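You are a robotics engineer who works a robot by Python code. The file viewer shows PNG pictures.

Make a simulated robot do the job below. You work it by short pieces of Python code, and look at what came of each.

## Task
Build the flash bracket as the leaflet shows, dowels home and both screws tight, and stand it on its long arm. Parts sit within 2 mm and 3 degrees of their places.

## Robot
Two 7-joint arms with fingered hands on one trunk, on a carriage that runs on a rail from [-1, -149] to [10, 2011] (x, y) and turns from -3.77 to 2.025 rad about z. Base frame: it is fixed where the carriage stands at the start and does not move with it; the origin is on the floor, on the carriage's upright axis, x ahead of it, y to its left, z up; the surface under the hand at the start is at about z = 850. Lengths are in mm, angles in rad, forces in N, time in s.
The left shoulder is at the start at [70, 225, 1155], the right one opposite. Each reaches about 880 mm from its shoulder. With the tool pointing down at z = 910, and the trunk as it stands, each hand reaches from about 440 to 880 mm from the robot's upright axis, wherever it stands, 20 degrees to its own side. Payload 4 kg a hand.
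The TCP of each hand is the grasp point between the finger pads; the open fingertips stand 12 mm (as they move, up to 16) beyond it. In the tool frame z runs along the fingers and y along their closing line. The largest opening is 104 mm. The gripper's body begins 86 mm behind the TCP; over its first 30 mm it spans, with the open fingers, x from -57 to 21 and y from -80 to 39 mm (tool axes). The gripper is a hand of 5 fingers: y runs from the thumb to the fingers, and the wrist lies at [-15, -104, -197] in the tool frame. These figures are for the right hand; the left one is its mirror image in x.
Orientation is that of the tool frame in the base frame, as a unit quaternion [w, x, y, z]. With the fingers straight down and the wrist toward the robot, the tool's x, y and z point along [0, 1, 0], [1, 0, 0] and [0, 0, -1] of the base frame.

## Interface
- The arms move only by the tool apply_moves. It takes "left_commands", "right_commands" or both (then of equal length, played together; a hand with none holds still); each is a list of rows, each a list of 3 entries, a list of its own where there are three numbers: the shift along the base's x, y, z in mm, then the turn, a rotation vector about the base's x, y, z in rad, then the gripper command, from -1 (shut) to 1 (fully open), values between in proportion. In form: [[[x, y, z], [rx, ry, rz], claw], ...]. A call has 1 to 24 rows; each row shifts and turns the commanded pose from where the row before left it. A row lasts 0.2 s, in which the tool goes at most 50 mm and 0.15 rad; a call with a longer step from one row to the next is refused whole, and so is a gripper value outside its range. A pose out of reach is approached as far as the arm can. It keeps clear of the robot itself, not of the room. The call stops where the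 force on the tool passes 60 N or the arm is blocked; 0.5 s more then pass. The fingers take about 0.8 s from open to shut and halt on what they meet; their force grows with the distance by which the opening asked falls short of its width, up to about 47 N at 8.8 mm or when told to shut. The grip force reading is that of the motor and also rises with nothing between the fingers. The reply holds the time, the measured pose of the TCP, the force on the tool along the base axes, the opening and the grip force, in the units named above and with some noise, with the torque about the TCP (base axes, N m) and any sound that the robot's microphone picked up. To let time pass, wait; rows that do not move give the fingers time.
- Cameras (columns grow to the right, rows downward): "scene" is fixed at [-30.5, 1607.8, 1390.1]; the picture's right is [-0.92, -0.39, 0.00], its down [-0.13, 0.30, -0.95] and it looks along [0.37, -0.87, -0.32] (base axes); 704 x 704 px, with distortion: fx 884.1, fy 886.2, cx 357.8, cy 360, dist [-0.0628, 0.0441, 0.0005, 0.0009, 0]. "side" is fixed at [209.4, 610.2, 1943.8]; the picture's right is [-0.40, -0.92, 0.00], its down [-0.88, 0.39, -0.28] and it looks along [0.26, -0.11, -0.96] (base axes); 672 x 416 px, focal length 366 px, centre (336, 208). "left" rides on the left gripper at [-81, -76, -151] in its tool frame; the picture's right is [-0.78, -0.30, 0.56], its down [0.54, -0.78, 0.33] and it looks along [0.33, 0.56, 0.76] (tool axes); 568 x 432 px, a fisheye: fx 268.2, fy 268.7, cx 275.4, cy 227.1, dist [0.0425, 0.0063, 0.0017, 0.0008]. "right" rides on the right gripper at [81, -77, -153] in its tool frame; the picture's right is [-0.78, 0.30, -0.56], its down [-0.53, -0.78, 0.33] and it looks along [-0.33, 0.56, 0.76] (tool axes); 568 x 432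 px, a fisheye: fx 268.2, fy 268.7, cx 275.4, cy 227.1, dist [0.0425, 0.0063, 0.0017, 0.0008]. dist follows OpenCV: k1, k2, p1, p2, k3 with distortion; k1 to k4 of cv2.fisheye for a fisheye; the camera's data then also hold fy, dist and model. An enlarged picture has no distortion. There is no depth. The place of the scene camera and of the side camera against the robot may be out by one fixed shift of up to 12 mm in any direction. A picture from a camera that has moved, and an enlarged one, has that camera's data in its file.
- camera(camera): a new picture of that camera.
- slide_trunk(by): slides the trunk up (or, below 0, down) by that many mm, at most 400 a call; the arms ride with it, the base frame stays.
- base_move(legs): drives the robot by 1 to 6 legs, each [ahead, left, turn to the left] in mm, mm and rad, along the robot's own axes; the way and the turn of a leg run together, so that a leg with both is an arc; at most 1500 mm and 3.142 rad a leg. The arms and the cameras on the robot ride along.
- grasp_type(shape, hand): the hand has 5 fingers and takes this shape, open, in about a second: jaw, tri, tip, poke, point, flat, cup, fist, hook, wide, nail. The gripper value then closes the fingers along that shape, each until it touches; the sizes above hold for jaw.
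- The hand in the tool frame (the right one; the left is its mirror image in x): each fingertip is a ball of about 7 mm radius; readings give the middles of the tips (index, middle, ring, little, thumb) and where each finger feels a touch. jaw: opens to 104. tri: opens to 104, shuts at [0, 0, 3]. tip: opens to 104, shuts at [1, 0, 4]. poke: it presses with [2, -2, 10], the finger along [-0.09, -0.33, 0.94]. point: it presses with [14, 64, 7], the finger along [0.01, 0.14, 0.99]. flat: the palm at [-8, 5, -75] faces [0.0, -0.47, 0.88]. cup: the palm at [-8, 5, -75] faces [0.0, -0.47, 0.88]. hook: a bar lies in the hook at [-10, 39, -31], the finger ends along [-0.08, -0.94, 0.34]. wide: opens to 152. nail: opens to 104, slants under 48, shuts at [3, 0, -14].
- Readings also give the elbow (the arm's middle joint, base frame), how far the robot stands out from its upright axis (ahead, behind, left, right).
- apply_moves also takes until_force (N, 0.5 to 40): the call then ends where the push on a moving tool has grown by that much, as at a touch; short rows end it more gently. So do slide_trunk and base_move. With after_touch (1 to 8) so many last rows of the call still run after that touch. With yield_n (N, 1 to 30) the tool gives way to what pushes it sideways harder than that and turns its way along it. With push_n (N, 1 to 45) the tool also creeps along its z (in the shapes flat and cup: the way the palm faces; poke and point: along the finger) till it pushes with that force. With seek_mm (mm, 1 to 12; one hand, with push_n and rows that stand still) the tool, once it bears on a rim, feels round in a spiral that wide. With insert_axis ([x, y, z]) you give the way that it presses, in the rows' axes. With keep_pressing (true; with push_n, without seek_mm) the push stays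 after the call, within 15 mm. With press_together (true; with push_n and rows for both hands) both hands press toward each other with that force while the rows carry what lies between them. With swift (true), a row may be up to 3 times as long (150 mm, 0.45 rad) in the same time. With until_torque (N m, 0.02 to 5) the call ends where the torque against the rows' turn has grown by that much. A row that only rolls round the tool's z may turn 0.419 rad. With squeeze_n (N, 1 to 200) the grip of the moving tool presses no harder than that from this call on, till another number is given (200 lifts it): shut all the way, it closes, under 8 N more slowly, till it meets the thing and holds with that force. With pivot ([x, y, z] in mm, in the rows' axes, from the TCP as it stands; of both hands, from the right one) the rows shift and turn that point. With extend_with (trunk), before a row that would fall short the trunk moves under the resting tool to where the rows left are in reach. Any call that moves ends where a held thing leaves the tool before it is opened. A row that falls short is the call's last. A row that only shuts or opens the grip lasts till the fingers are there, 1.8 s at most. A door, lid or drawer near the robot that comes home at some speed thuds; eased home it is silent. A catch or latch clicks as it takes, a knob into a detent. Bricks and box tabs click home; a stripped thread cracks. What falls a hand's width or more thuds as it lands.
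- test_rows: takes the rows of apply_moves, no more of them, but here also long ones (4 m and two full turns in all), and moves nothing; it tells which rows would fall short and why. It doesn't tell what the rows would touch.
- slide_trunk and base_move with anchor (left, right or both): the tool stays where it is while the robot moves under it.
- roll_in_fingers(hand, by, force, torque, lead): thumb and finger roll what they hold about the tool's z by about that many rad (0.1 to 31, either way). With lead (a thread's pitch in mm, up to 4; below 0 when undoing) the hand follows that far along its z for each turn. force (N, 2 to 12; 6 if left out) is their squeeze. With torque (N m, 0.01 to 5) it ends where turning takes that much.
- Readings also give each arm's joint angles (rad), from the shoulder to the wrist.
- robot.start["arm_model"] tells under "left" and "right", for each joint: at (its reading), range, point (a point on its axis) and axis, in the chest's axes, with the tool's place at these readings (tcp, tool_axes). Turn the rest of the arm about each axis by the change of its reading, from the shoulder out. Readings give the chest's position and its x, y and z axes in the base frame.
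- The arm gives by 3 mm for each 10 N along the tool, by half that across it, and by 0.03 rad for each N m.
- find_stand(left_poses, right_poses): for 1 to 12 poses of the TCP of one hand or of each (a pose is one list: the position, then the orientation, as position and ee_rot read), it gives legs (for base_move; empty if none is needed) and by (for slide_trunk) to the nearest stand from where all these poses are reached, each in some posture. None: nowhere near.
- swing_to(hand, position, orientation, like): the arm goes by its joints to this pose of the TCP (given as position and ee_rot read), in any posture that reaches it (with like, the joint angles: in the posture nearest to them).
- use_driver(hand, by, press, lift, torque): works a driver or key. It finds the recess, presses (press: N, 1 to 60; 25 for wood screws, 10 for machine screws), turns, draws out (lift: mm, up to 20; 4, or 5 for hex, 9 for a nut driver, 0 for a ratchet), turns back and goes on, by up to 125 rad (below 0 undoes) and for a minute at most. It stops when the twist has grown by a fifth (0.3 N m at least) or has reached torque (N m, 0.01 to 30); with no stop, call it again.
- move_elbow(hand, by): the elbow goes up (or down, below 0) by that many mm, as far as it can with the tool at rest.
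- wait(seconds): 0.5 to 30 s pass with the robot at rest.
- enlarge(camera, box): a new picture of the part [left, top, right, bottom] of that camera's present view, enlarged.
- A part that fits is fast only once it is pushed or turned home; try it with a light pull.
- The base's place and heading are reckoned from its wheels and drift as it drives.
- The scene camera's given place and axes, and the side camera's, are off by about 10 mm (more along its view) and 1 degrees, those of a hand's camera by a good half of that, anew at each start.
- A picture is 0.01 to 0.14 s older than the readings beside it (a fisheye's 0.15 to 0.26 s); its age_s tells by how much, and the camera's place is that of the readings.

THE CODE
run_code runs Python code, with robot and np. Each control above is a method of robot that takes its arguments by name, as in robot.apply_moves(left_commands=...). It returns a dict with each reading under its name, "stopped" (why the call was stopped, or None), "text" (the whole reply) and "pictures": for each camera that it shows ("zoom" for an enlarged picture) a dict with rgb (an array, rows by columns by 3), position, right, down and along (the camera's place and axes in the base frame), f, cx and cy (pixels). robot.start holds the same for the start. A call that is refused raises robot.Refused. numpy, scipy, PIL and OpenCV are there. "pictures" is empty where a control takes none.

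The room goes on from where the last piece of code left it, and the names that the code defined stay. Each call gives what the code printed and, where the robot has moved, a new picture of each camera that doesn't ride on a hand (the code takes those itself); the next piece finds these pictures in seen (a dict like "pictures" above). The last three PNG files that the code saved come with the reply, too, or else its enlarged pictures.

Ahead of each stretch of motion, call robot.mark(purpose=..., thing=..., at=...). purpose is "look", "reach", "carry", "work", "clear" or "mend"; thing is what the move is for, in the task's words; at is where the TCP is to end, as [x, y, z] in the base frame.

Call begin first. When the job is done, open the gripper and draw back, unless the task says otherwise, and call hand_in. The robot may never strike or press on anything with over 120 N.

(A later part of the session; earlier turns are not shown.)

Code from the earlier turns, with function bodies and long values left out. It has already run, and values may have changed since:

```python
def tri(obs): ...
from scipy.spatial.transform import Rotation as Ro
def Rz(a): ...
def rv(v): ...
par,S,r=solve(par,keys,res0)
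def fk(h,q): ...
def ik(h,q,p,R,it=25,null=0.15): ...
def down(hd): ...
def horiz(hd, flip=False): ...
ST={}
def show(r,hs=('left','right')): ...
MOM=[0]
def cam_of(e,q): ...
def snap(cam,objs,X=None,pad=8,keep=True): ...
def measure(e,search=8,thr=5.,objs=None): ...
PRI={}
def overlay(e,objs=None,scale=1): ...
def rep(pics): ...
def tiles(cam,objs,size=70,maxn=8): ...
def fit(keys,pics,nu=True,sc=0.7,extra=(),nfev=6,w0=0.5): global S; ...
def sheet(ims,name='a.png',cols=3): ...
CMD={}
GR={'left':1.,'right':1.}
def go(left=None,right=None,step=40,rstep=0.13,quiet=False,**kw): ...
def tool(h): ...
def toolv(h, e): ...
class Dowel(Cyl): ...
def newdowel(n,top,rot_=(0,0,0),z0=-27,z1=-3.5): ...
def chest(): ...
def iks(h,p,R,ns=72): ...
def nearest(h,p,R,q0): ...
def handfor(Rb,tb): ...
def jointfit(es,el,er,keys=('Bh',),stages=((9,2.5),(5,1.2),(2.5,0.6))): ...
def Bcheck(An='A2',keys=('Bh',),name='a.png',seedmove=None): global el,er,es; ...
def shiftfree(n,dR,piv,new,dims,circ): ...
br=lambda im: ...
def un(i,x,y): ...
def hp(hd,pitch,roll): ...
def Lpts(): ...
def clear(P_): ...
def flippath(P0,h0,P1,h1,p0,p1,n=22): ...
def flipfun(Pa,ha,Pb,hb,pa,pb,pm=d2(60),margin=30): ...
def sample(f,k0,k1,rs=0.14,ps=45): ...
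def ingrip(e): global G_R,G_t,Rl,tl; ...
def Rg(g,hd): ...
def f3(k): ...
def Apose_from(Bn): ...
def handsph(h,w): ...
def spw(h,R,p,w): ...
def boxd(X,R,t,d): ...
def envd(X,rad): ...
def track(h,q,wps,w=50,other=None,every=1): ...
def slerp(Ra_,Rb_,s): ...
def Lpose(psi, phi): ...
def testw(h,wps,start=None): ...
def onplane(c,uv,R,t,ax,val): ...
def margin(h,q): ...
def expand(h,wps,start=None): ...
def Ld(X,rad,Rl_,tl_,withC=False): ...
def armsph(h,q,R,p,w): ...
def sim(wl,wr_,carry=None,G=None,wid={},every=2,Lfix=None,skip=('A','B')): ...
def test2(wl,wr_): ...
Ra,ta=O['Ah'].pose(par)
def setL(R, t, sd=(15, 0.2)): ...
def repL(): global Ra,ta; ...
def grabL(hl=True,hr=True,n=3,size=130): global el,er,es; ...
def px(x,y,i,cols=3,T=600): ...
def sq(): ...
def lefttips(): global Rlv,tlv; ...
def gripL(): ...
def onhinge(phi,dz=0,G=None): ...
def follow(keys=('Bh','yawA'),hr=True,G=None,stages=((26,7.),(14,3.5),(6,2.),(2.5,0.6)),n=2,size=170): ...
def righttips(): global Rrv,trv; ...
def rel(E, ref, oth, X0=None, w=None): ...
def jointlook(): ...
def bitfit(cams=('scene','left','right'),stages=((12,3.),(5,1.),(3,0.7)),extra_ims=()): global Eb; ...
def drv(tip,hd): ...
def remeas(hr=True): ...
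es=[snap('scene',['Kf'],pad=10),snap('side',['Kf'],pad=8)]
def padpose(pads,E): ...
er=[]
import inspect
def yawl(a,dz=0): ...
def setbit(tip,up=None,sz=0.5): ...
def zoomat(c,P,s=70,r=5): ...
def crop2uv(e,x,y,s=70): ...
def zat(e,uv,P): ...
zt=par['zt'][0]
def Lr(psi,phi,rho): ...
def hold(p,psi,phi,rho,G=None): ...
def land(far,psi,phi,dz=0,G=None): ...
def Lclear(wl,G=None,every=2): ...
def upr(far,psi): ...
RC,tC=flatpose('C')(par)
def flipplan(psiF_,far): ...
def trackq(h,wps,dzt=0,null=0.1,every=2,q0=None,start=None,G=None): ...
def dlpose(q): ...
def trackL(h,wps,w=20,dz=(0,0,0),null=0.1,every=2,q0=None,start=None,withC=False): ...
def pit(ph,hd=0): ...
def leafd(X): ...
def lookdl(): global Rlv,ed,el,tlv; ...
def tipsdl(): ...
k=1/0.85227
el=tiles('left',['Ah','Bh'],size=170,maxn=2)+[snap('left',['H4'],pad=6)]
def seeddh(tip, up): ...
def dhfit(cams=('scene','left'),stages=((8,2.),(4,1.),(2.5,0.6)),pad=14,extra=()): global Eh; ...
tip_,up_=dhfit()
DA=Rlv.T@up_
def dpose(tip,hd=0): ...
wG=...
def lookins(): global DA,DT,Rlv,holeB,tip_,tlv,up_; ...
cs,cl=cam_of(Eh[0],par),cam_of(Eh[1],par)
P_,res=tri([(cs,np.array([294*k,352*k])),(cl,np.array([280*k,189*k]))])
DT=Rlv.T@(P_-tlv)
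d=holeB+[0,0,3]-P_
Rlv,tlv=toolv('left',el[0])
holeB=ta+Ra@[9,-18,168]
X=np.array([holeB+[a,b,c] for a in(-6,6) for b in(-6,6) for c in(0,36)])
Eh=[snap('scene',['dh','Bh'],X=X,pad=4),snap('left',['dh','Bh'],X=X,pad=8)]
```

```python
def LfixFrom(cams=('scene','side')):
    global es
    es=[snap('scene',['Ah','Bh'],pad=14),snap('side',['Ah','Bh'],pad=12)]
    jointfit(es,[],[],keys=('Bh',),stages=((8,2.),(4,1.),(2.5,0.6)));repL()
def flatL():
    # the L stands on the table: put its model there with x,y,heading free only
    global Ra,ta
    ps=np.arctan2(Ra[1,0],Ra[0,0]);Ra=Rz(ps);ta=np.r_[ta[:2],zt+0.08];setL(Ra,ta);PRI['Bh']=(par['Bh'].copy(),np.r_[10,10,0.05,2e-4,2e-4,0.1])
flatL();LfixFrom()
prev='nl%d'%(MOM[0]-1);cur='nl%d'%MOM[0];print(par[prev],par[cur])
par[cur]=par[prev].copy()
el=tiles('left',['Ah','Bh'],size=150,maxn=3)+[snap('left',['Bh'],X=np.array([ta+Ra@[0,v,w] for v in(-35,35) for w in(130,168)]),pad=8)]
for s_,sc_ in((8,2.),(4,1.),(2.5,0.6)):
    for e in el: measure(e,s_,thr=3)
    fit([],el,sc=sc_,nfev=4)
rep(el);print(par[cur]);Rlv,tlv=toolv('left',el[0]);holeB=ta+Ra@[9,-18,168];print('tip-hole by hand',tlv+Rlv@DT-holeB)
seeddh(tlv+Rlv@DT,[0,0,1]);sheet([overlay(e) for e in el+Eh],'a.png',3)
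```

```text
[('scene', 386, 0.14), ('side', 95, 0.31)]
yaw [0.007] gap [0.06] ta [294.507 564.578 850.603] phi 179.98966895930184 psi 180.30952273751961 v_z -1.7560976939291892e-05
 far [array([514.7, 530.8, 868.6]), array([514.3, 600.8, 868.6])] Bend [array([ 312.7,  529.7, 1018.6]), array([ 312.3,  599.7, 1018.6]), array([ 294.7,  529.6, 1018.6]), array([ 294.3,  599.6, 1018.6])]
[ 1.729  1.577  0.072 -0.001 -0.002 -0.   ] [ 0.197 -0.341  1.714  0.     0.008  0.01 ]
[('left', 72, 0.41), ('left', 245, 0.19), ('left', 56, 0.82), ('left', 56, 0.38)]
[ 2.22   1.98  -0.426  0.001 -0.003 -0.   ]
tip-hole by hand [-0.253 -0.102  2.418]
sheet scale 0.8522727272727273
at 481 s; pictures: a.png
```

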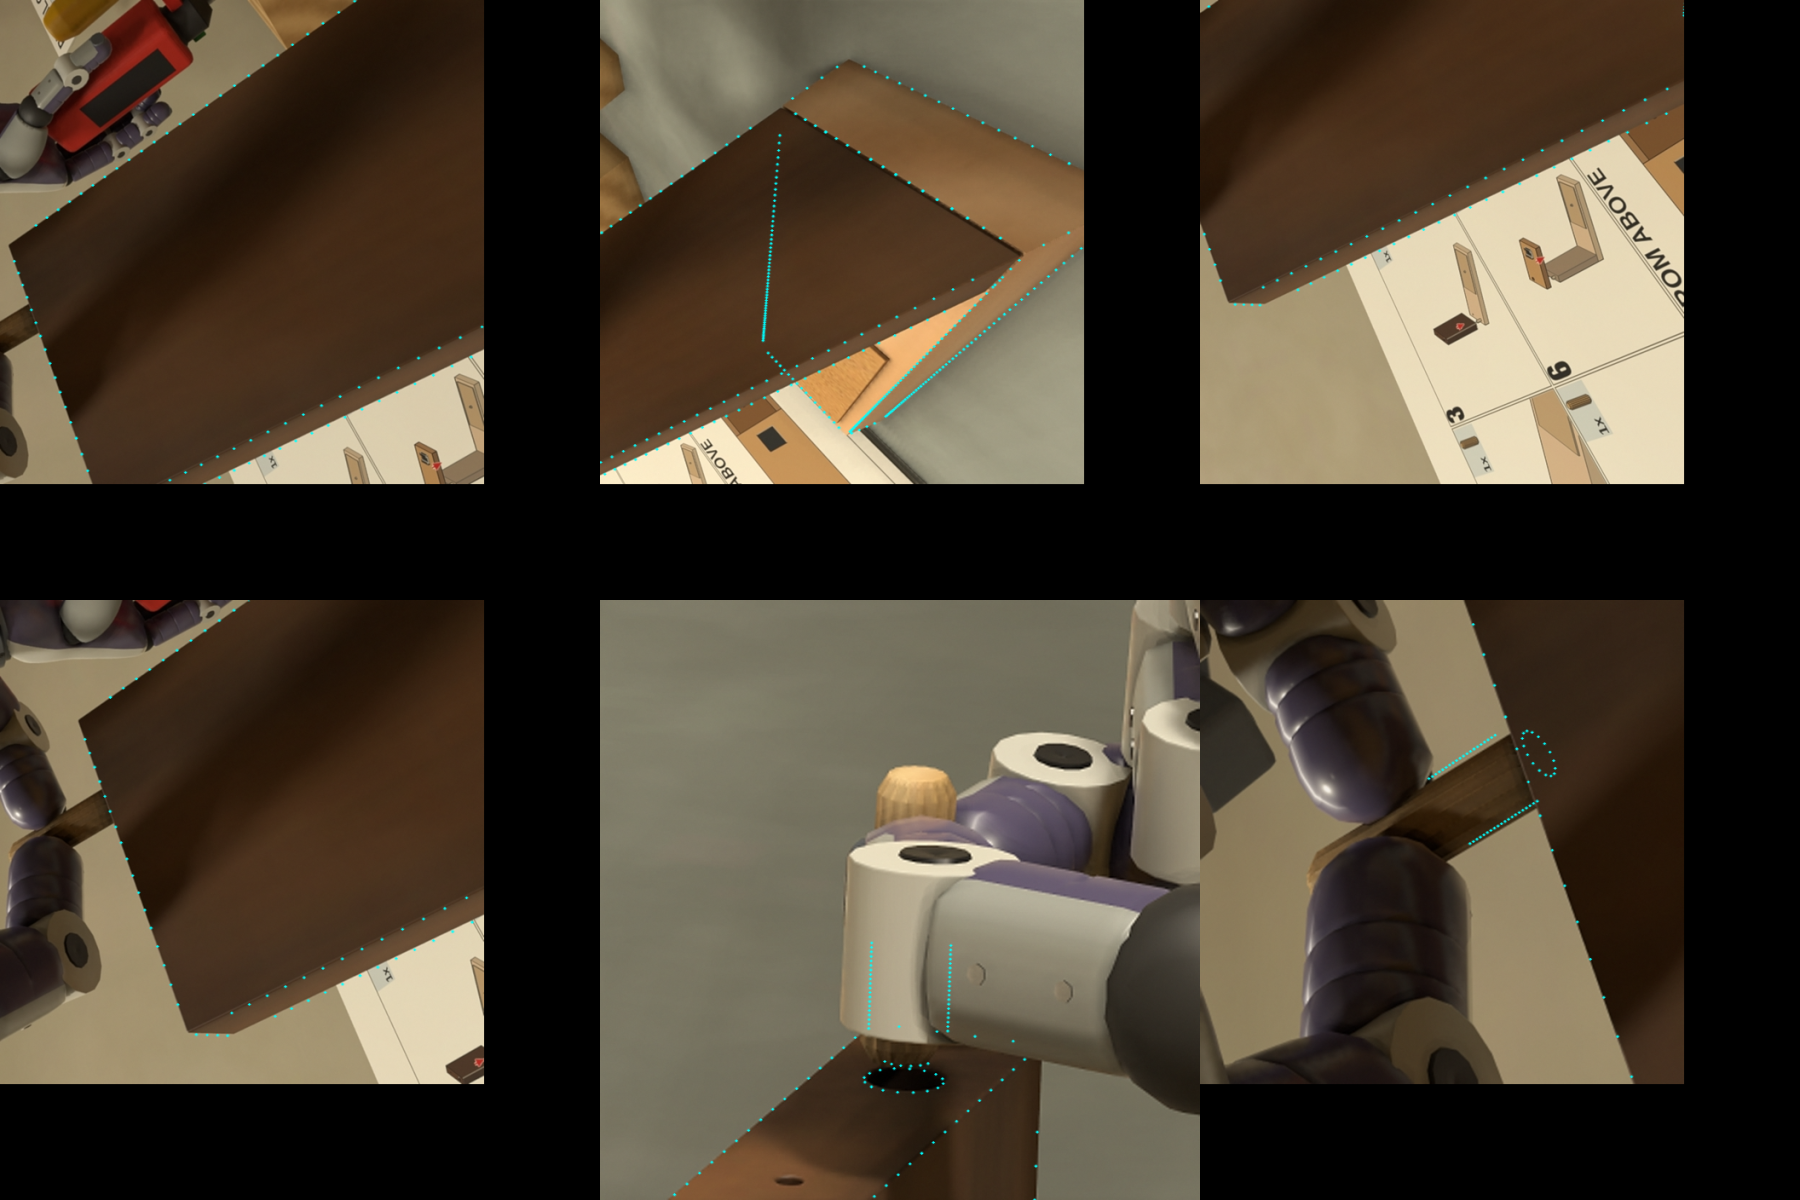

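```python
CMD['left']=(Rlv,tlv);p0=tlv+[-0.55,-0.15,0]
robot.mark(purpose='work',thing='dowel, started in the top of the upright',at=[float(x) for x in p0-[0,0,8]])
r=go(left=[(p0-[0,0,0.5],None,-1,1),(p0-[0,0,8.5],None,-1,6),(None,None,-1,2)],until_force=4);print(ST['left_fingertips'],ST.get('left_touch'))
Eh=[snap('scene',['dh','Bh'],X=X,pad=4),snap('left',['dh','Bh'],X=X,pad=8)]
sheet([e['p']['rgb'] for e in Eh],'a.png',2)
```

```text
t 482.8 stopped: None
left [ 311.7  542.4 1037. ] y [ 0.007 -1.     0.018] z [1.    0.007 0.028] F [-0.1, -0.5, 2.6] T [0.0, 0.06, 0.02] w 3.0 g 5.0 q [1.026, 1.463, -1.349, 2.107, 0.216, 0.602, -0.497] elb [-197.2, 655.6, 1124.8]
left_mean force: [0.01, -0.12, 2.65] | left_touch: [[-0.1, 0.0, -9.3], -, -, -, [1.5, -6.9, -7.7]] | right_mean force: [0.18, -0.63, 0.23] | left joints allow a turn about the tool's z of: [1.571, -2.967] | stops so far: 1, the hardest at 65 N
left off cmd [-2.841 -3.236  3.251] [0.002 0.001 0.001]
[[-4.9, 5.0, -15.1], [8.2, -2.4, -56.9], [25.5, -4.1, -63.6], [37.2, -5.3, -69.2], [-1.8, -12.9, -14.8]] [[-0.1, 0.0, -9.3], None, None, None, [1.5, -6.9, -7.7]]
at 483 s; pictures: scene, side, a.png
```

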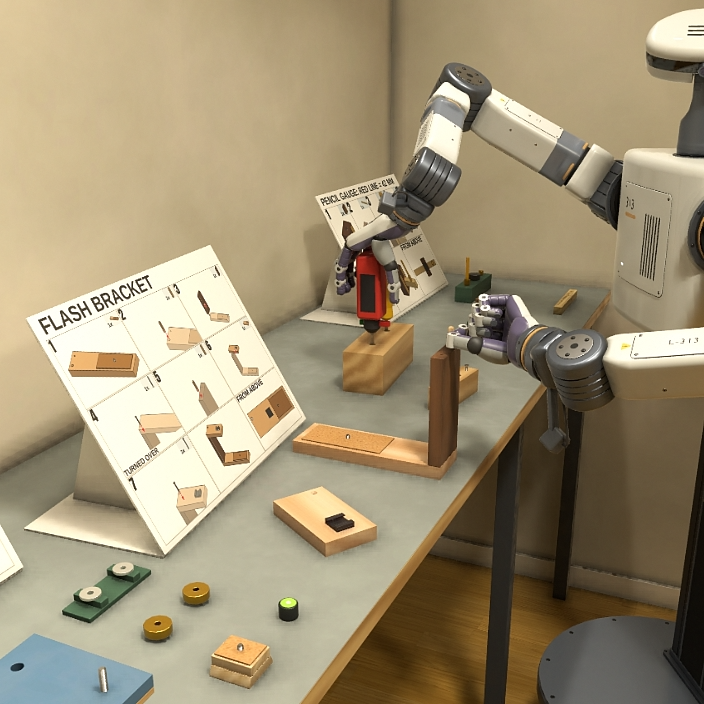

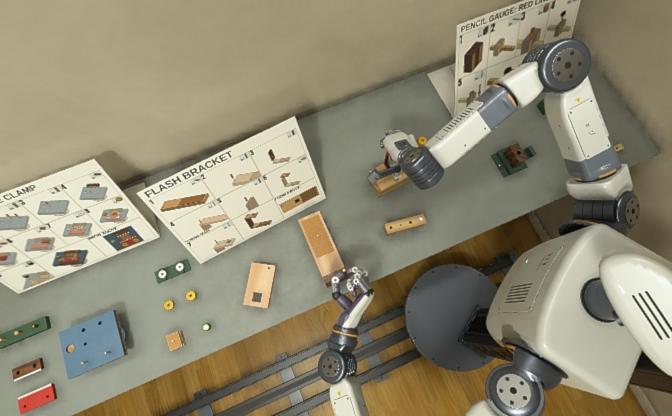

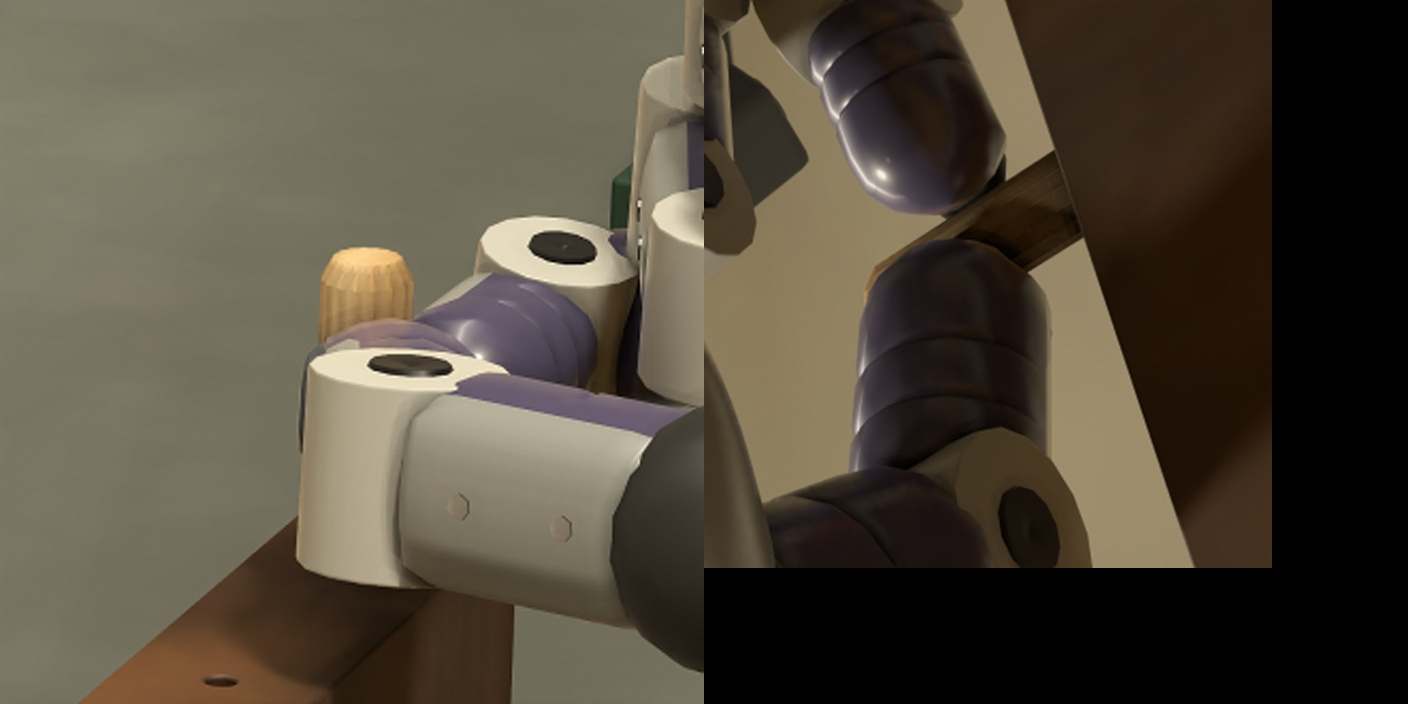

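```python
GR['left']=-0.92
r=go(left=[(None,None,-0.8,2),(None,None,-0.55,2),(None,None,-0.55,1)]);print(ST['left_fingertips'],ST.get('left_touch'))
Eh=[snap('scene',['dh','Bh'],X=X,pad=4),snap('left',['dh','Bh'],X=X,pad=8)]
sheet([e['p']['rgb'] for e in Eh],'a.png',2)
```

```text
t 484.8 stopped: None
left [ 311.6  543.2 1036. ] y [ 0.007 -1.     0.018] z [1.    0.007 0.028] F [-0.3, 0.5, 0.7] T [0.01, 0.0, 0.03] w 24.2 g 0.1 q [1.026, 1.461, -1.349, 2.105, 0.218, 0.602, -0.499] elb [-197.2, 655.6, 1124.8]
left_mean force: [-0.13, -0.08, 0.64] | right_mean force: [-0.04, 0.0, -0.08] | left joints allow a turn about the tool's z of: [1.571, -2.967] | stops so far: 1, the hardest at 65 N
left off cmd [-1.334 -1.442  1.719] [0.001 0.001 0.001]
[[-2.2, 18.4, -13.4], [8.7, -3.2, -47.1], [24.8, -7.2, -54.8], [37.0, -9.5, -62.1], [-1.8, -19.7, -15.0]] [[-0.1, 0.0, -9.3], None, None, None, [1.5, -6.9, -7.7]]
at 485 s; pictures: scene, side, a.png
```

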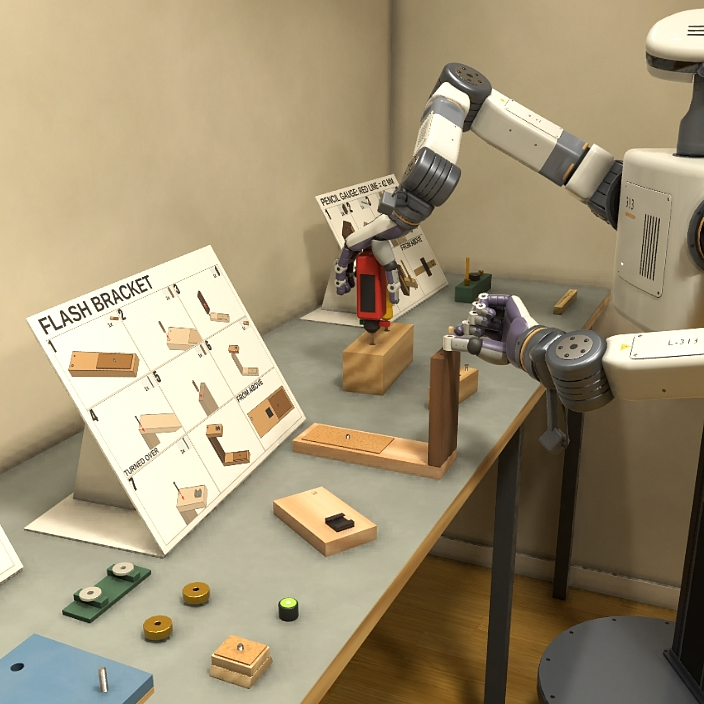

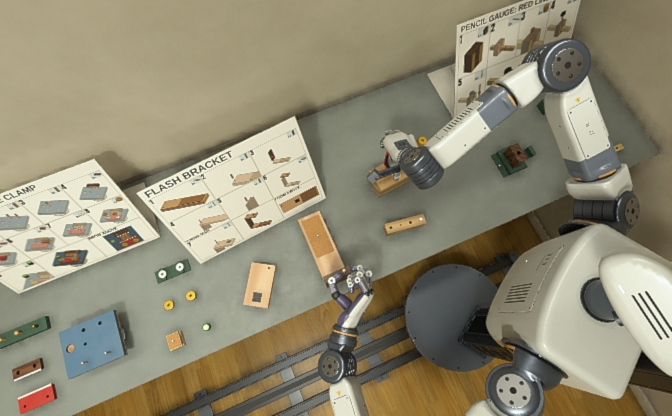

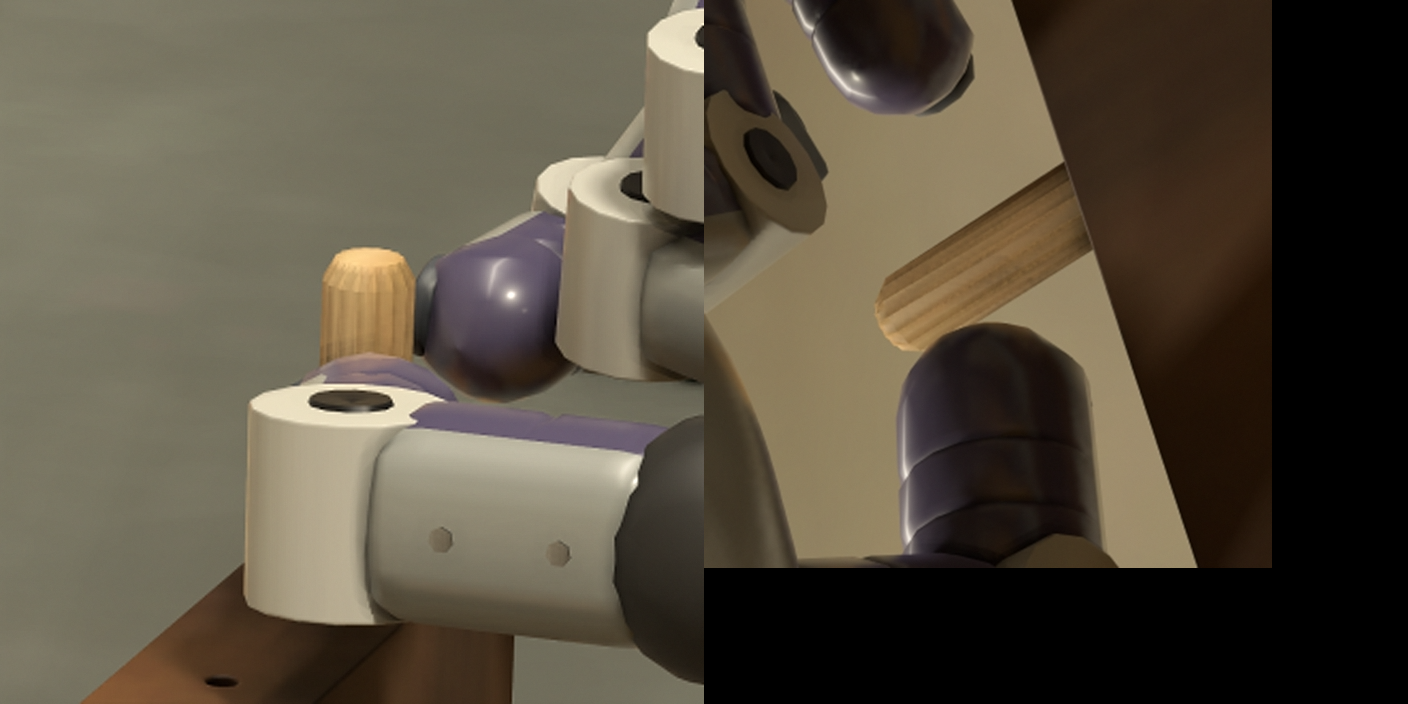

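```python
fL=np.array([0.09,-0.33,0.94]);fL/=np.linalg.norm(fL);ballL=np.array([-2.3,0.3,3.5])
def poke(ball,hd):
    a=np.cross(fL,[0,0,1.]);a*=np.arcsin(np.linalg.norm(a))/np.linalg.norm(a);R=down(np.radians(hd))@rv(a);return np.array(ball,float)-R@ballL,R
print(poke([0,0,0],-45)[1]@fL)
topD=holeB+[0,0,27.4]
Rl_,tl_=tool('left');CMD['left']=(Rl_,tl_+[2.2,2.0,-0.4])
for hd in(-60,-30,0):
    Q,E=iks('left',*poke(topD+[0,0,7],hd),36);i=np.argmin(np.abs(E[:,2]-1150)+1000*(Q[:,5]<0)+1000*(E[:,1]<450)+1000*(Q[:,0]<0));print(hd,np.round(Q[i],2),np.round(E[i]))
p0=CMD['left'][1]
wH=[(p0+[-16,0,8],None,-0.5,1),(p0+[-24,0,45],pit(12),-0.5,2),([296,545,1098],pit(55,18),-0.5,6),(*poke(topD+[0,0,42],-45),-0.5,6),(None,None,-0.5,1)]
_=trackL('left',wH,w=24,every=2);test2(wH,None)
```

```text
[-0.  0. -1.]
-60 [ 1.61  1.08 -1.46  1.65 -0.65  1.28  2.06] [ -67.  689. 1160.]
-30 [ 1.69  1.3  -1.54  1.99 -0.95  0.83  2.6 ] [-140.  679. 1165.]
0 [ 1.24  1.35 -1.01  2.29 -1.79  0.86 -2.65] [-159.  673. 1132.]
2 [ 295.  545. 1063.] [ 1.12  1.54 -1.3   2.17 -0.02  0.58 -0.1 ] e0 [-217.  650. 1144.] hand (172, 29) arm 165 oth 176 {}
4 [ 292.  545. 1084.] [ 1.25  1.54 -1.21  2.2  -0.51  0.6   0.68] e0 [-215.  651. 1149.] hand (197, 50) arm 190 oth 167 {}
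6 [ 293.  545. 1090.] [ 1.37  1.46 -1.16  2.19 -0.9   0.74  1.35] e0 [-191.  663. 1148.] hand (202, 55) arm 207 oth 157 {}
8 [ 295.  545. 1095.] [ 1.48  1.33 -1.14  2.13 -1.08  0.98  1.8 ] e0 [-149.  677. 1151.] hand (208, 61) arm 223 oth 144 {}
10 [ 297.  546. 1097.] [ 1.52  1.23 -1.13  2.03 -1.08  1.12  2.04] e0 [-117.  684. 1154.] hand (211, 64) arm 226 oth 138 {}
12 [ 300.  547. 1094.] [ 1.5   1.19 -1.14  1.93 -0.98  1.16  2.19] e0 [-105.  686. 1150.] hand (207, 60) arm 218 oth 142 {}
14 [ 303.  549. 1092.] [ 1.47  1.17 -1.15  1.84 -0.89  1.17  2.35] e0 [ -97.  687. 1145.] hand (202, 56) arm 208 oth 147 {}
16 [ 304.  549. 1091.] [ 1.45  1.16 -1.16  1.8  -0.84  1.17  2.42] e0 [ -94.  687. 1142.] hand (201, 54) arm 202 oth 149 {}
16 rows: every row is in reach
at 485 s; pictures: scene, side
```

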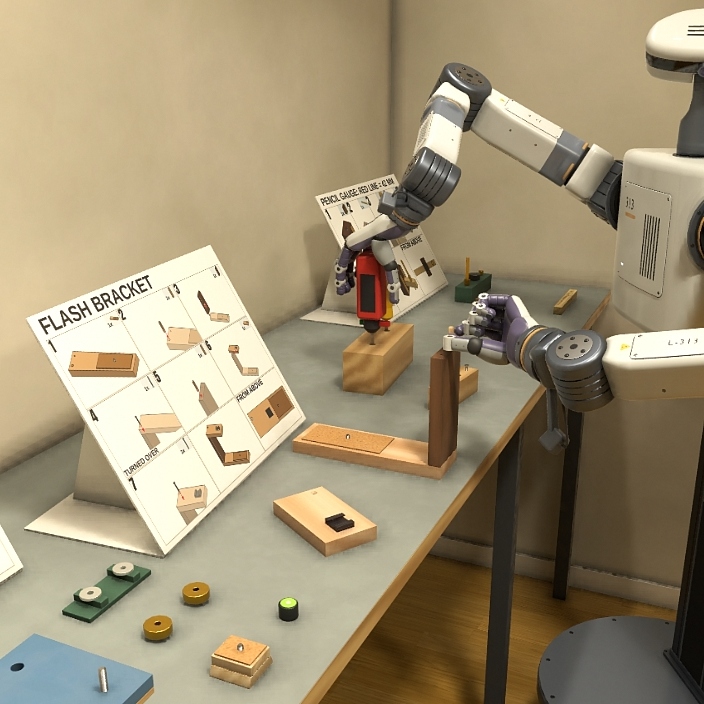

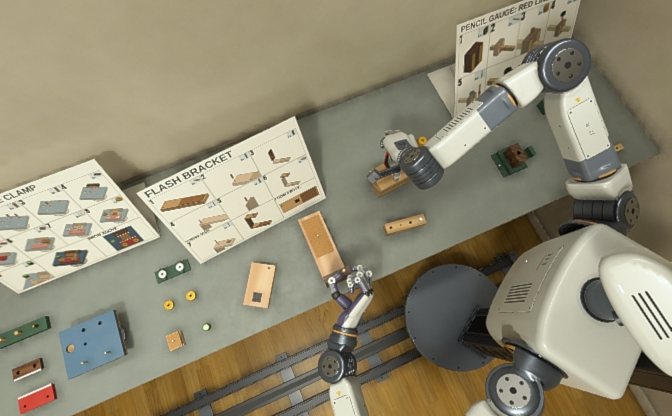

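```python
def jpath(h,q0,q1,n):
    Rc,o=chest();out=[]
    for t in np.linspace(0,1,n+1):
        p,R,Ps,_=fk(h,q0+(q1-q0)*t);out.append((Rc@p+o,Rc@R))
    return out
q0=np.array(ST['left_joint angles'])
for hd in(-30,-15,0):
    Q,E=iks('left',*poke(topD+[0,0,42],hd),72);i=np.argmin(np.abs(E[:,2]-1140)+1000*(Q[:,5]>0)+1000*(E[:,1]<450)+1000*(Q[:,0]<0));print(hd,np.round(Q[i],2),np.round(E[i]))
    if hd==-15: q1=Q[i]
qa,_=nearest('left',p0+[-24,0,45],CMD['left'][0],q0);print(qa)
JP=jpath('left',qa,q1,12)
for i,(p,R) in enumerate(JP): print(np.round(p),np.round(R[:,2],2),np.round(R[:,1],2),np.round(np.linalg.norm(Ro.from_matrix(R@JP[max(i-1,0)][1].T).as_rotvec()),3))
```

```text
-30 [ 1.44  1.26 -1.14  1.96  2.11 -0.99 -0.42] [-127.  682. 1144.]
-15 [ 1.45  1.33 -1.14  2.12  1.81 -0.87 -0.01] [-149.  677. 1148.]
0 [ 1.28  1.31 -0.92  2.26  1.43 -0.96  0.47] [-148.  677. 1134.]
[ 0.451  1.558 -0.657  2.175  0.165  0.613 -0.338]
[ 291.  544. 1082.] [1.   0.   0.03] [ 0.   -1.    0.01] 0.0
[ 308.  570. 1099.] [ 0.99  0.13 -0.  ] [ 0.13 -0.98  0.14] 0.183
[ 321.  594. 1111.] [ 0.97  0.24 -0.06] [ 0.25 -0.93  0.27] 0.18
[ 331.  615. 1118.] [ 0.94  0.32 -0.14] [ 0.35 -0.86  0.38] 0.176
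[ 338.  632. 1120.] [ 0.9   0.36 -0.24] [ 0.44 -0.76  0.47] 0.173
[ 344.  642. 1118.] [ 0.86  0.38 -0.35] [ 0.52 -0.66  0.54] 0.171
[ 347.  646. 1114.] [ 0.81  0.36 -0.47] [ 0.59 -0.55  0.59] 0.168
[ 348.  643. 1108.] [ 0.75  0.31 -0.58] [ 0.66 -0.45  0.6 ] 0.166
[ 346.  634. 1101.] [ 0.68  0.24 -0.69] [ 0.72 -0.36  0.59] 0.164
[ 341.  619. 1095.] [ 0.61  0.14 -0.78] [ 0.78 -0.29  0.55] 0.163
[ 333.  599. 1091.] [ 0.52  0.04 -0.85] [ 0.83 -0.25  0.49] 0.162
[ 320.  575. 1089.] [ 0.41 -0.07 -0.91] [ 0.88 -0.22  0.42] 0.161
[ 303.  549. 1091.] [ 0.3  -0.17 -0.94] [ 0.92 -0.23  0.33] 0.161
at 485 s; pictures: none, as the robot has not moved
```

```python
qs=q0.copy();Rc,o=chest()
qa,e=ik('left',q0,Rc.T@(p0+[-24,0,45]-o),Rc.T@CMD['left'][0],null=0);print(qa,e)
JP=jpath('left',qa,q1,14)
wH=[(p0+[-16,0,8],None,-0.5,1),(p0+[-24,0,45],None,-0.5,1)]+[(p,R,-0.5,1) for p,R in JP[1:-1]]+[(*poke(topD+[0,0,42],-15),-0.5,1),(None,None,-0.5,1)]
_=trackL('left',wH,w=24,every=2,null=0.03);test2(wH,None)
hovC=(tC+RC@[22,0,120],down(np.radians(58.2)))
print(testw('left',[w if w[0] is not None and w[1] is not None else (w[0] if w[0] is not None else wH[-2][0],w[1] if w[1] is not None else (CMD['left'][0] if w[0] is not None else wH[-2][1])) for w in wH]+[([400,680,1080],down(np.radians(20))),hovC]).split('\n')[0])
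```

```text
[ 1.1    1.562 -1.31   2.175  0.181  0.614 -0.352] 1.904290124073546e-13
2 [ 291.  545. 1082.] [ 1.09  1.56 -1.3   2.17  0.18  0.61 -0.35] e0 [-223.  647. 1146.] hand (167, 48) arm 169 oth 177 {}
4 [ 320.  584. 1108.] [ 1.12  1.53 -1.26  2.17  0.41  0.4  -0.3 ] e0 [-213.  652. 1143.] hand (172, 73) arm 164 oth 173 {}
6 [ 339.  617. 1120.] [ 1.15  1.49 -1.2   2.16  0.63  0.19 -0.23] e0 [-203.  657. 1140.] hand (185, 88) arm 163 oth 177 {}
8 [ 349.  637. 1119.] [ 1.28  1.46 -1.27  2.15  0.75 -0.02 -0.07] e0 [-193.  662. 1141.] hand (205, 94) arm 166 oth 181 {}
10 [ 351.  639. 1110.] [ 1.59  1.44 -1.52  2.14  1.04 -0.2  -0.06] e0 [-183.  666. 1154.] hand (222, 88) arm 173 oth 183 {}
12 [ 345.  624. 1099.] [ 1.67  1.4  -1.54  2.14  1.35 -0.39 -0.07] e0 [-173.  669. 1160.] hand (207, 67) arm 184 oth 177 {}
14 [ 330.  592. 1091.] [ 1.71  1.37 -1.51  2.13  1.62 -0.59 -0.06] e0 [-164.  672. 1165.] hand (198, 51) arm 197 oth 163 {}
16 [ 303.  550. 1091.] [ 1.74  1.34 -1.47  2.12  1.87 -0.8  -0.03] e0 [-155.  675. 1170.] hand (201, 54) arm 213 oth 149 {}
17 [ 303.  550. 1091.] [ 1.74  1.34 -1.46  2.12  1.87 -0.8  -0.03] e0 [-155.  675. 1170.] hand (201, 54) arm 213 oth 149 {}
17 rows: every row is in reach
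every row is in reach
at 485 s; pictures: scene, side
```

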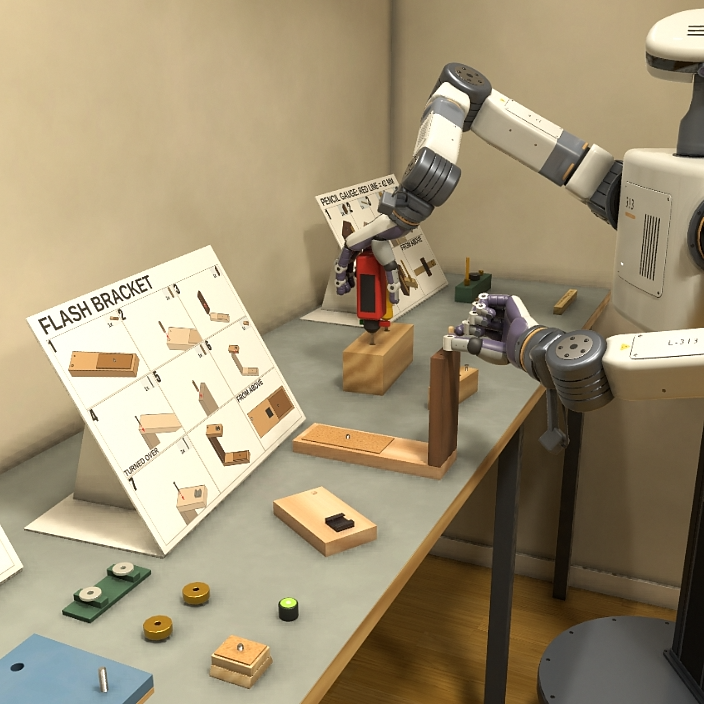

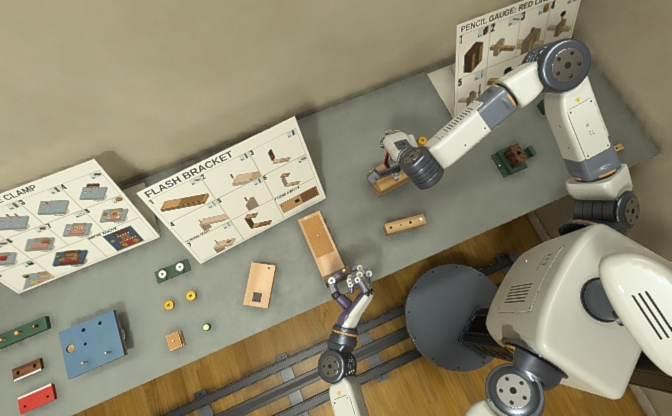

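```python
robot.mark(purpose='reach',thing='top dowel, to press it home',at=[float(x) for x in poke(topD+[0,0,7],-15)[0]])
r=go(left=wH)
r=robot.grasp_type(shape='poke',hand='left');MOM[0]+=1;show(r,('left',));print(r['left_fingertips']);GR['left']=1
def lookL(keys=(),n=3,extra=()):
    global Rlv,tlv,el
    el=tiles('left',['Ah','Bh'],size=150,maxn=n)+list(extra)
    nu=el[0]['nu'];PRI[nu]=(np.zeros(6),np.r_[[2.]*3,[0.005]*3])
    for s_,sc_ in((20,5.),(10,2.5),(5,1.),(2.5,0.6)):
        for e in el: measure(e,s_,thr=3)
        fit(list(keys),el,sc=sc_,nfev=4)
    rep(el);print(nu,par[nu]);Rlv,tlv=toolv('left',el[0])
LfixFrom();holeB=ta+Ra@[9,-18,168];lookL()
newdowel('d2',holeB+[0,0,27.4],z0=-24)
X=np.array([holeB+[a,b,c] for a in(-8,8) for b in(-8,8) for c in(0,50)])
Eh=[snap('scene',['d2'],X=X,pad=4),snap('left',['d2'],X=X,pad=8)]
for s_,sc_ in((8,2.),(4,1.),(2.5,0.6)):
    for e in Eh: measure(e,s_,thr=2.5)
    fit(['d2'],Eh,nu=False,sc=sc_,nfev=4)
rep(Eh);print('dowel top-hole',par['d2'][:3]-holeB,par['d2'][3:],'ball',tlv+Rlv@np.array(ST['left_fingertips'][0])-holeB)
sheet([overlay(e) for e in Eh+el],'a.png',3)
```

```text
t 488.7 stopped: None
left [ 299.7  547.9 1092.7] y [ 0.916 -0.226  0.331] z [ 0.298 -0.168 -0.94 ] F [-0.2, 0.4, -0.1] T [-0.02, 0.01, -0.01] w 26.3 g 0.1 q [1.435, 1.332, -1.107, 2.129, 1.808, -0.885, 0.005] elb [-150.7, 674.5, 1148.4]
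left joints allow a turn about the tool's z of: [3.142, -2.793] | stops so far: 1, the hardest at 65 N
left off cmd [-1.509 -1.795  1.65 ] [ 0.004 -0.003  0.002]
t 490.3 stopped: None
left [ 299.8  548.1 1092.7] y [ 0.916 -0.227  0.331] z [ 0.299 -0.165 -0.94 ] F [-0.3, -0.3, 0.5] T [0.02, -0.05, 0.03] w 0.0 g 0.2 q [1.433, 1.332, -1.107, 2.129, 1.808, -0.883, 0.003] elb [-150.7, 674.5, 1148.4]
stops so far: 1, the hardest at 65 N
[[-1.8, 6.4, 4.8], [8.4, -3.8, -41.8], [25.6, -6.9, -52.5], [39.2, -8.7, -55.7], [-11.4, 1.2, -39.2]]
[('scene', 379, 0.15), ('side', 63, 0.29)]
yaw [0.007] gap [0.06] ta [294.502 564.605 850.608] phi 179.9892530010684 psi 180.29969729083027 v_z -2.184292030742241e-05
 far [array([514.7, 530.8, 868.6]), array([514.3, 600.8, 868.6])] Bend [array([ 312.7,  529.7, 1018.6]), array([ 312.3,  599.7, 1018.6]), array([ 294.7,  529.6, 1018.6]), array([ 294.4,  599.6, 1018.6])]
[('left', 179, 0.21)]
nl116 [ 0.491  1.259 -0.8   -0.001 -0.001 -0.002]
[('scene', 54, 0.26), ('left', 56, 0.17)]
dowel top-hole [-0.356  0.221 27.624] [-0.001 -0.002  0.   ] ball [ 3.14  -2.158 71.102]
sheet scale 0.8522727272727273
at 490 s; pictures: scene, side, a.png
```

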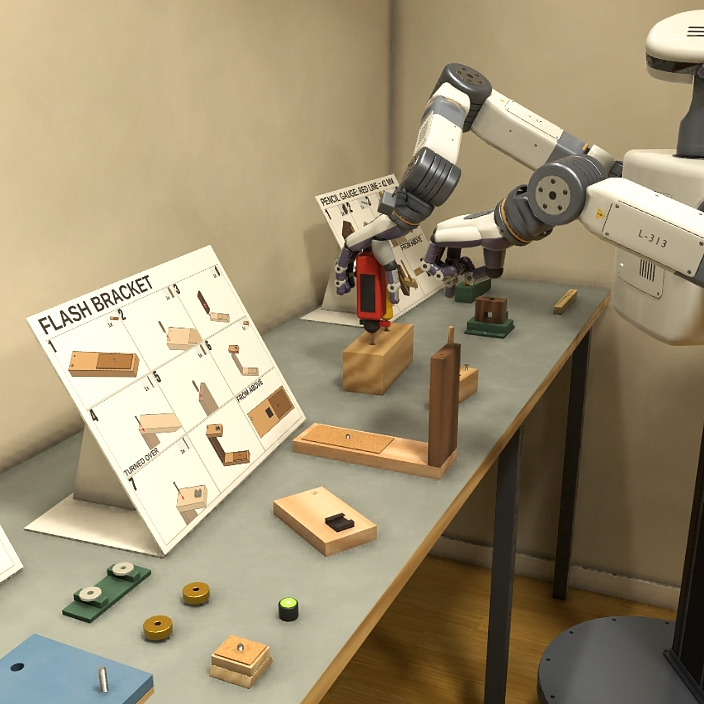

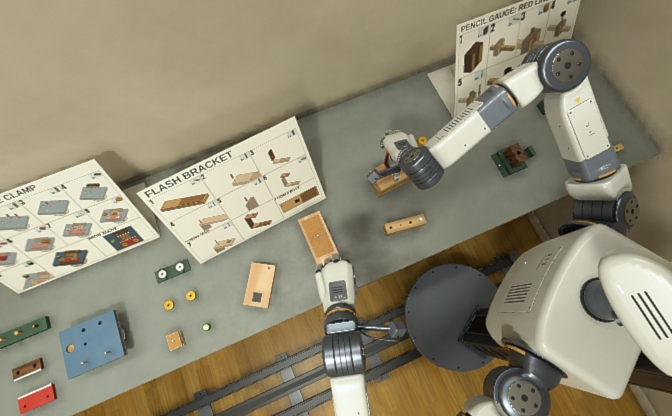

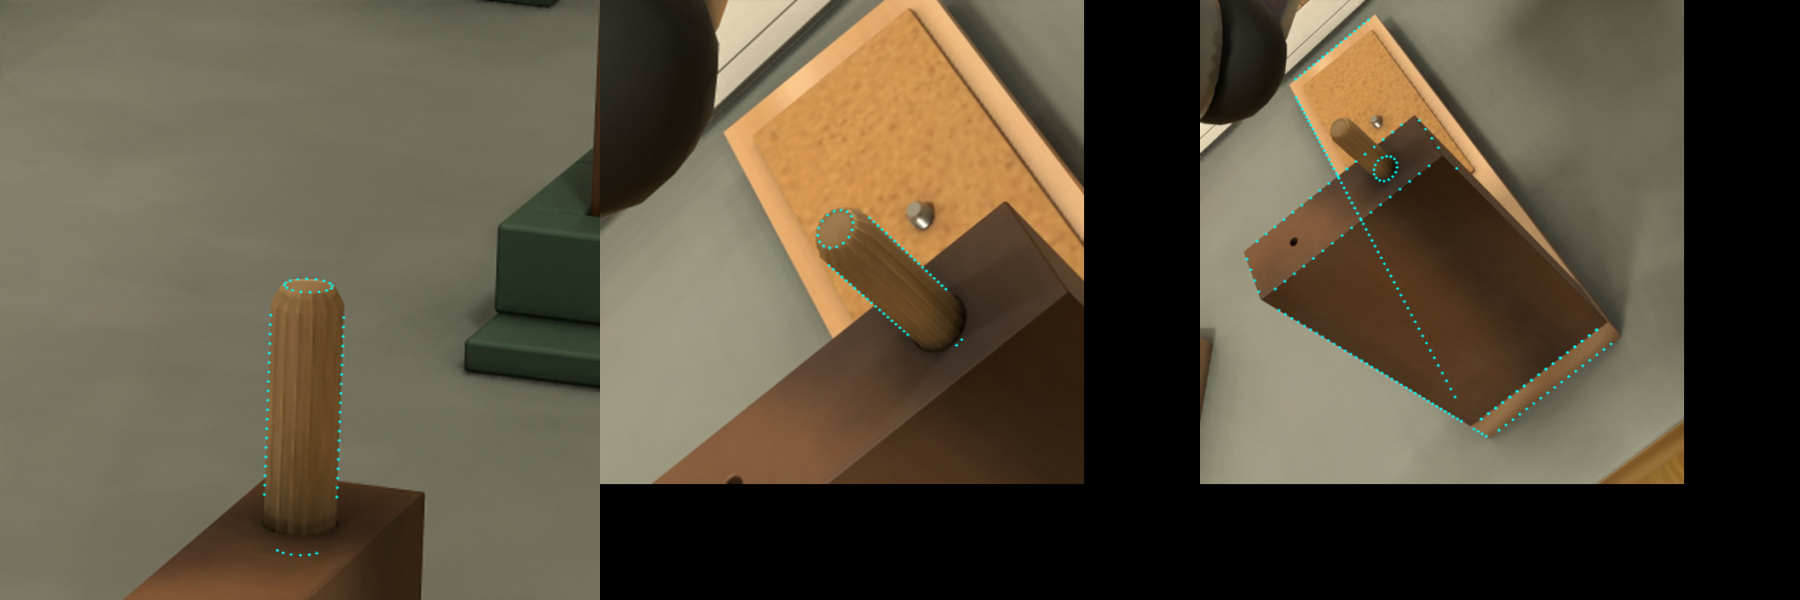

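```python
topD=par['d2'][:3].copy();CMD['left']=(Rlv,tlv)
pp,Rpl=poke(topD+[0,0,7+7],-15)
r=go(left=[(pp,Rpl,1,2),(None,None,1,4)]);print(ST['left_fingertips'])
lookL();print('ball',tlv+Rlv@np.array(ST['left_fingertips'][0])-topD,tlv+Rlv@ballL-topD)
X=np.array([topD+[a,b,c] for a in(-10,10) for b in(-10,10) for c in(-12,30)])
Eh=[snap('scene',['d2'],X=X,pad=4),snap('left',['d2'],X=X,pad=8)]
sheet([overlay(e) for e in Eh],'a.png',2)
```

```text
t 491.6 stopped: None
left [ 302.4  549.2 1063.1] y [ 0.917 -0.233  0.324] z [ 0.289 -0.171 -0.942] F [0.6, -0.6, -0.1] T [0.01, 0.04, -0.01] w 0.0 g 0.0 q [1.372, 1.339, -1.133, 2.135, 1.785, -0.827, -0.035] elb [-153.8, 677.5, 1138.9]
left_mean force: [0.1, 0.15, -0.22] | right_mean force: [-0.17, 0.01, 0.16] | left joints allow a turn about the tool's z of: [3.142, -2.618] | stops so far: 1, the hardest at 65 N
left off cmd [ 0.415 -1.518  0.661] [ 0.002  0.005 -0.006]
[[-1.5, -1.0, 2.8], [9.4, -4.2, -47.1], [25.1, -7.0, -54.8], [36.8, -9.2, -60.8], [-5.3, -3.9, -40.4]]
[('left', 166, 0.22)]
nl117 [-0.117  1.971  0.16   0.001 -0.    -0.002]
ball [-1.431  0.867 13.662] [-0.258 -0.325 13.5  ]
at 492 s; pictures: scene, side, a.png
```

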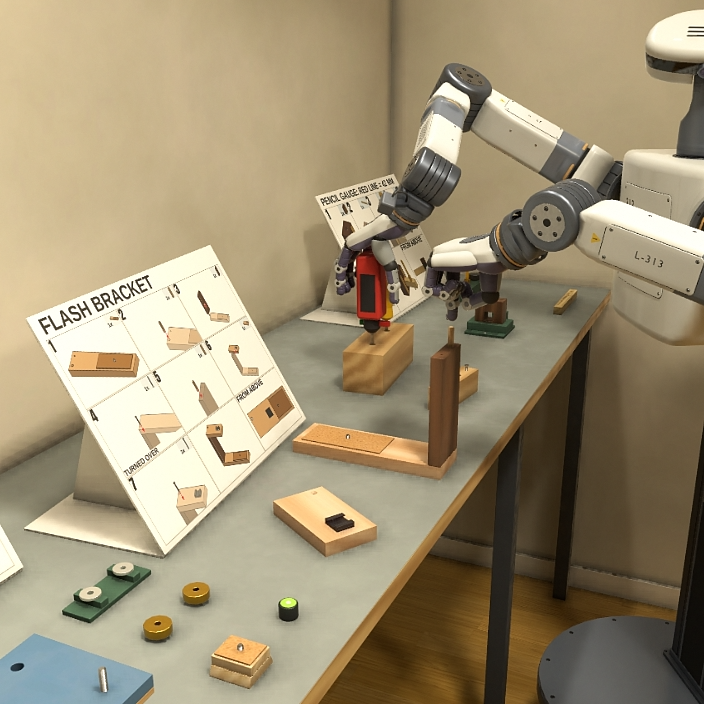

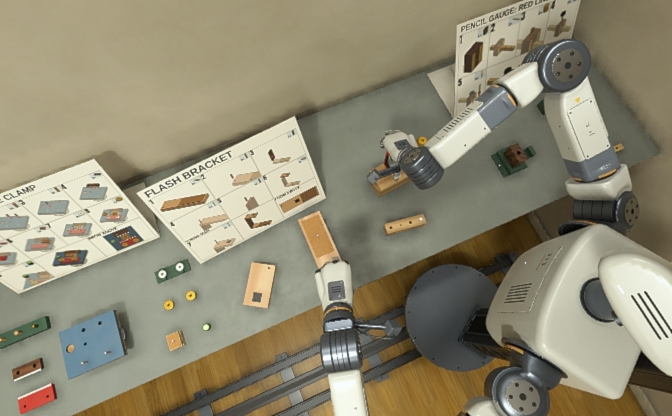

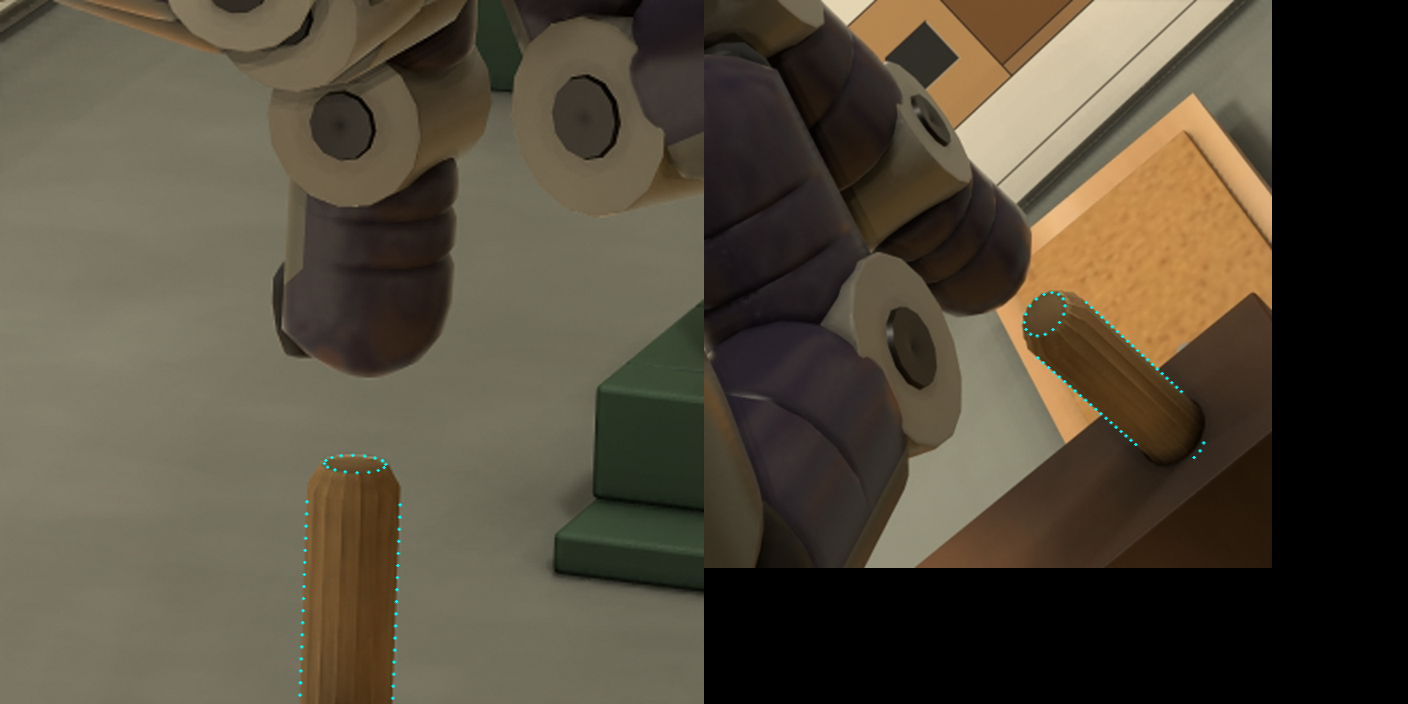

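```python
CMD['left']=(Rlv,tlv)
robot.mark(purpose='work',thing='top dowel, pressed home',at=[float(x) for x in tlv+[1,-0.3,-22.5]])
r=go(left=[(tlv+[1.0,-0.3,-5],None,1,1),(None,None,1,1)],squeeze_n=200)
r=go(left=[(None,None,1,16)],push_n=35);print(ST['left_fingertips'],ST.get('left_touch'))
X=np.array([holeB+[a,b,c] for a in(-14,14) for b in(-10,10) for c in(-5,40)])
Eh=[snap('scene',['Bh'],X=X,pad=4),snap('left',['Bh'],X=X,pad=8)]
sheet([overlay(e) for e in Eh],'a.png',2)
```

```text
t 492.1 stopped: None
left [ 303.6  548.7 1059.2] y [ 0.916 -0.235  0.324] z [ 0.289 -0.171 -0.942] F [0.5, 0.5, -0.2] T [0.03, 0.01, 0.01] w 0.0 g 0.1 q [1.361, 1.337, -1.138, 2.136, 1.775, -0.817, -0.035] elb [-153.1, 671.2, 1141.0]
left joints allow a turn about the tool's z of: [3.142, -2.618] | stops so far: 1, the hardest at 65 N
left off cmd [ 2.336 -0.302  0.409] [0.    0.002 0.   ]
t 495.7 stopped: None
left [ 303.   546.7 1036.9] y [ 0.909 -0.229  0.349] z [ 0.315 -0.172 -0.933] F [-1.8, -0.8, 34.7] T [-0.09, -0.04, -0.01] w 0.0 g 0.0 q [1.293, 1.356, -1.155, 2.152, 1.744, -0.726, -0.063] elb [-158.9, 670.6, 1133.7]
left_mean force: [-0.57, -0.84, 24.79] | left_touch: [[-2.0, 0.2, 5.8], -, -, -, -] | right_mean force: [0.05, -0.05, 0.04] | left joints allow a turn about the tool's z of: [3.142, -2.618] | stops so far: 1, the hardest at 65 N
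left off cmd [  1.301  -3.965 -20.033] [-0.001 -0.027  0.004]
[[-2.1, 1.4, 3.3], [9.4, -4.2, -47.1], [25.1, -7.0, -54.8], [36.8, -9.2, -60.8], [-5.3, -3.9, -40.4]] [[-2.0, 0.2, 5.8], None, None, None, None]
at 496 s; pictures: scene, side, a.png
```

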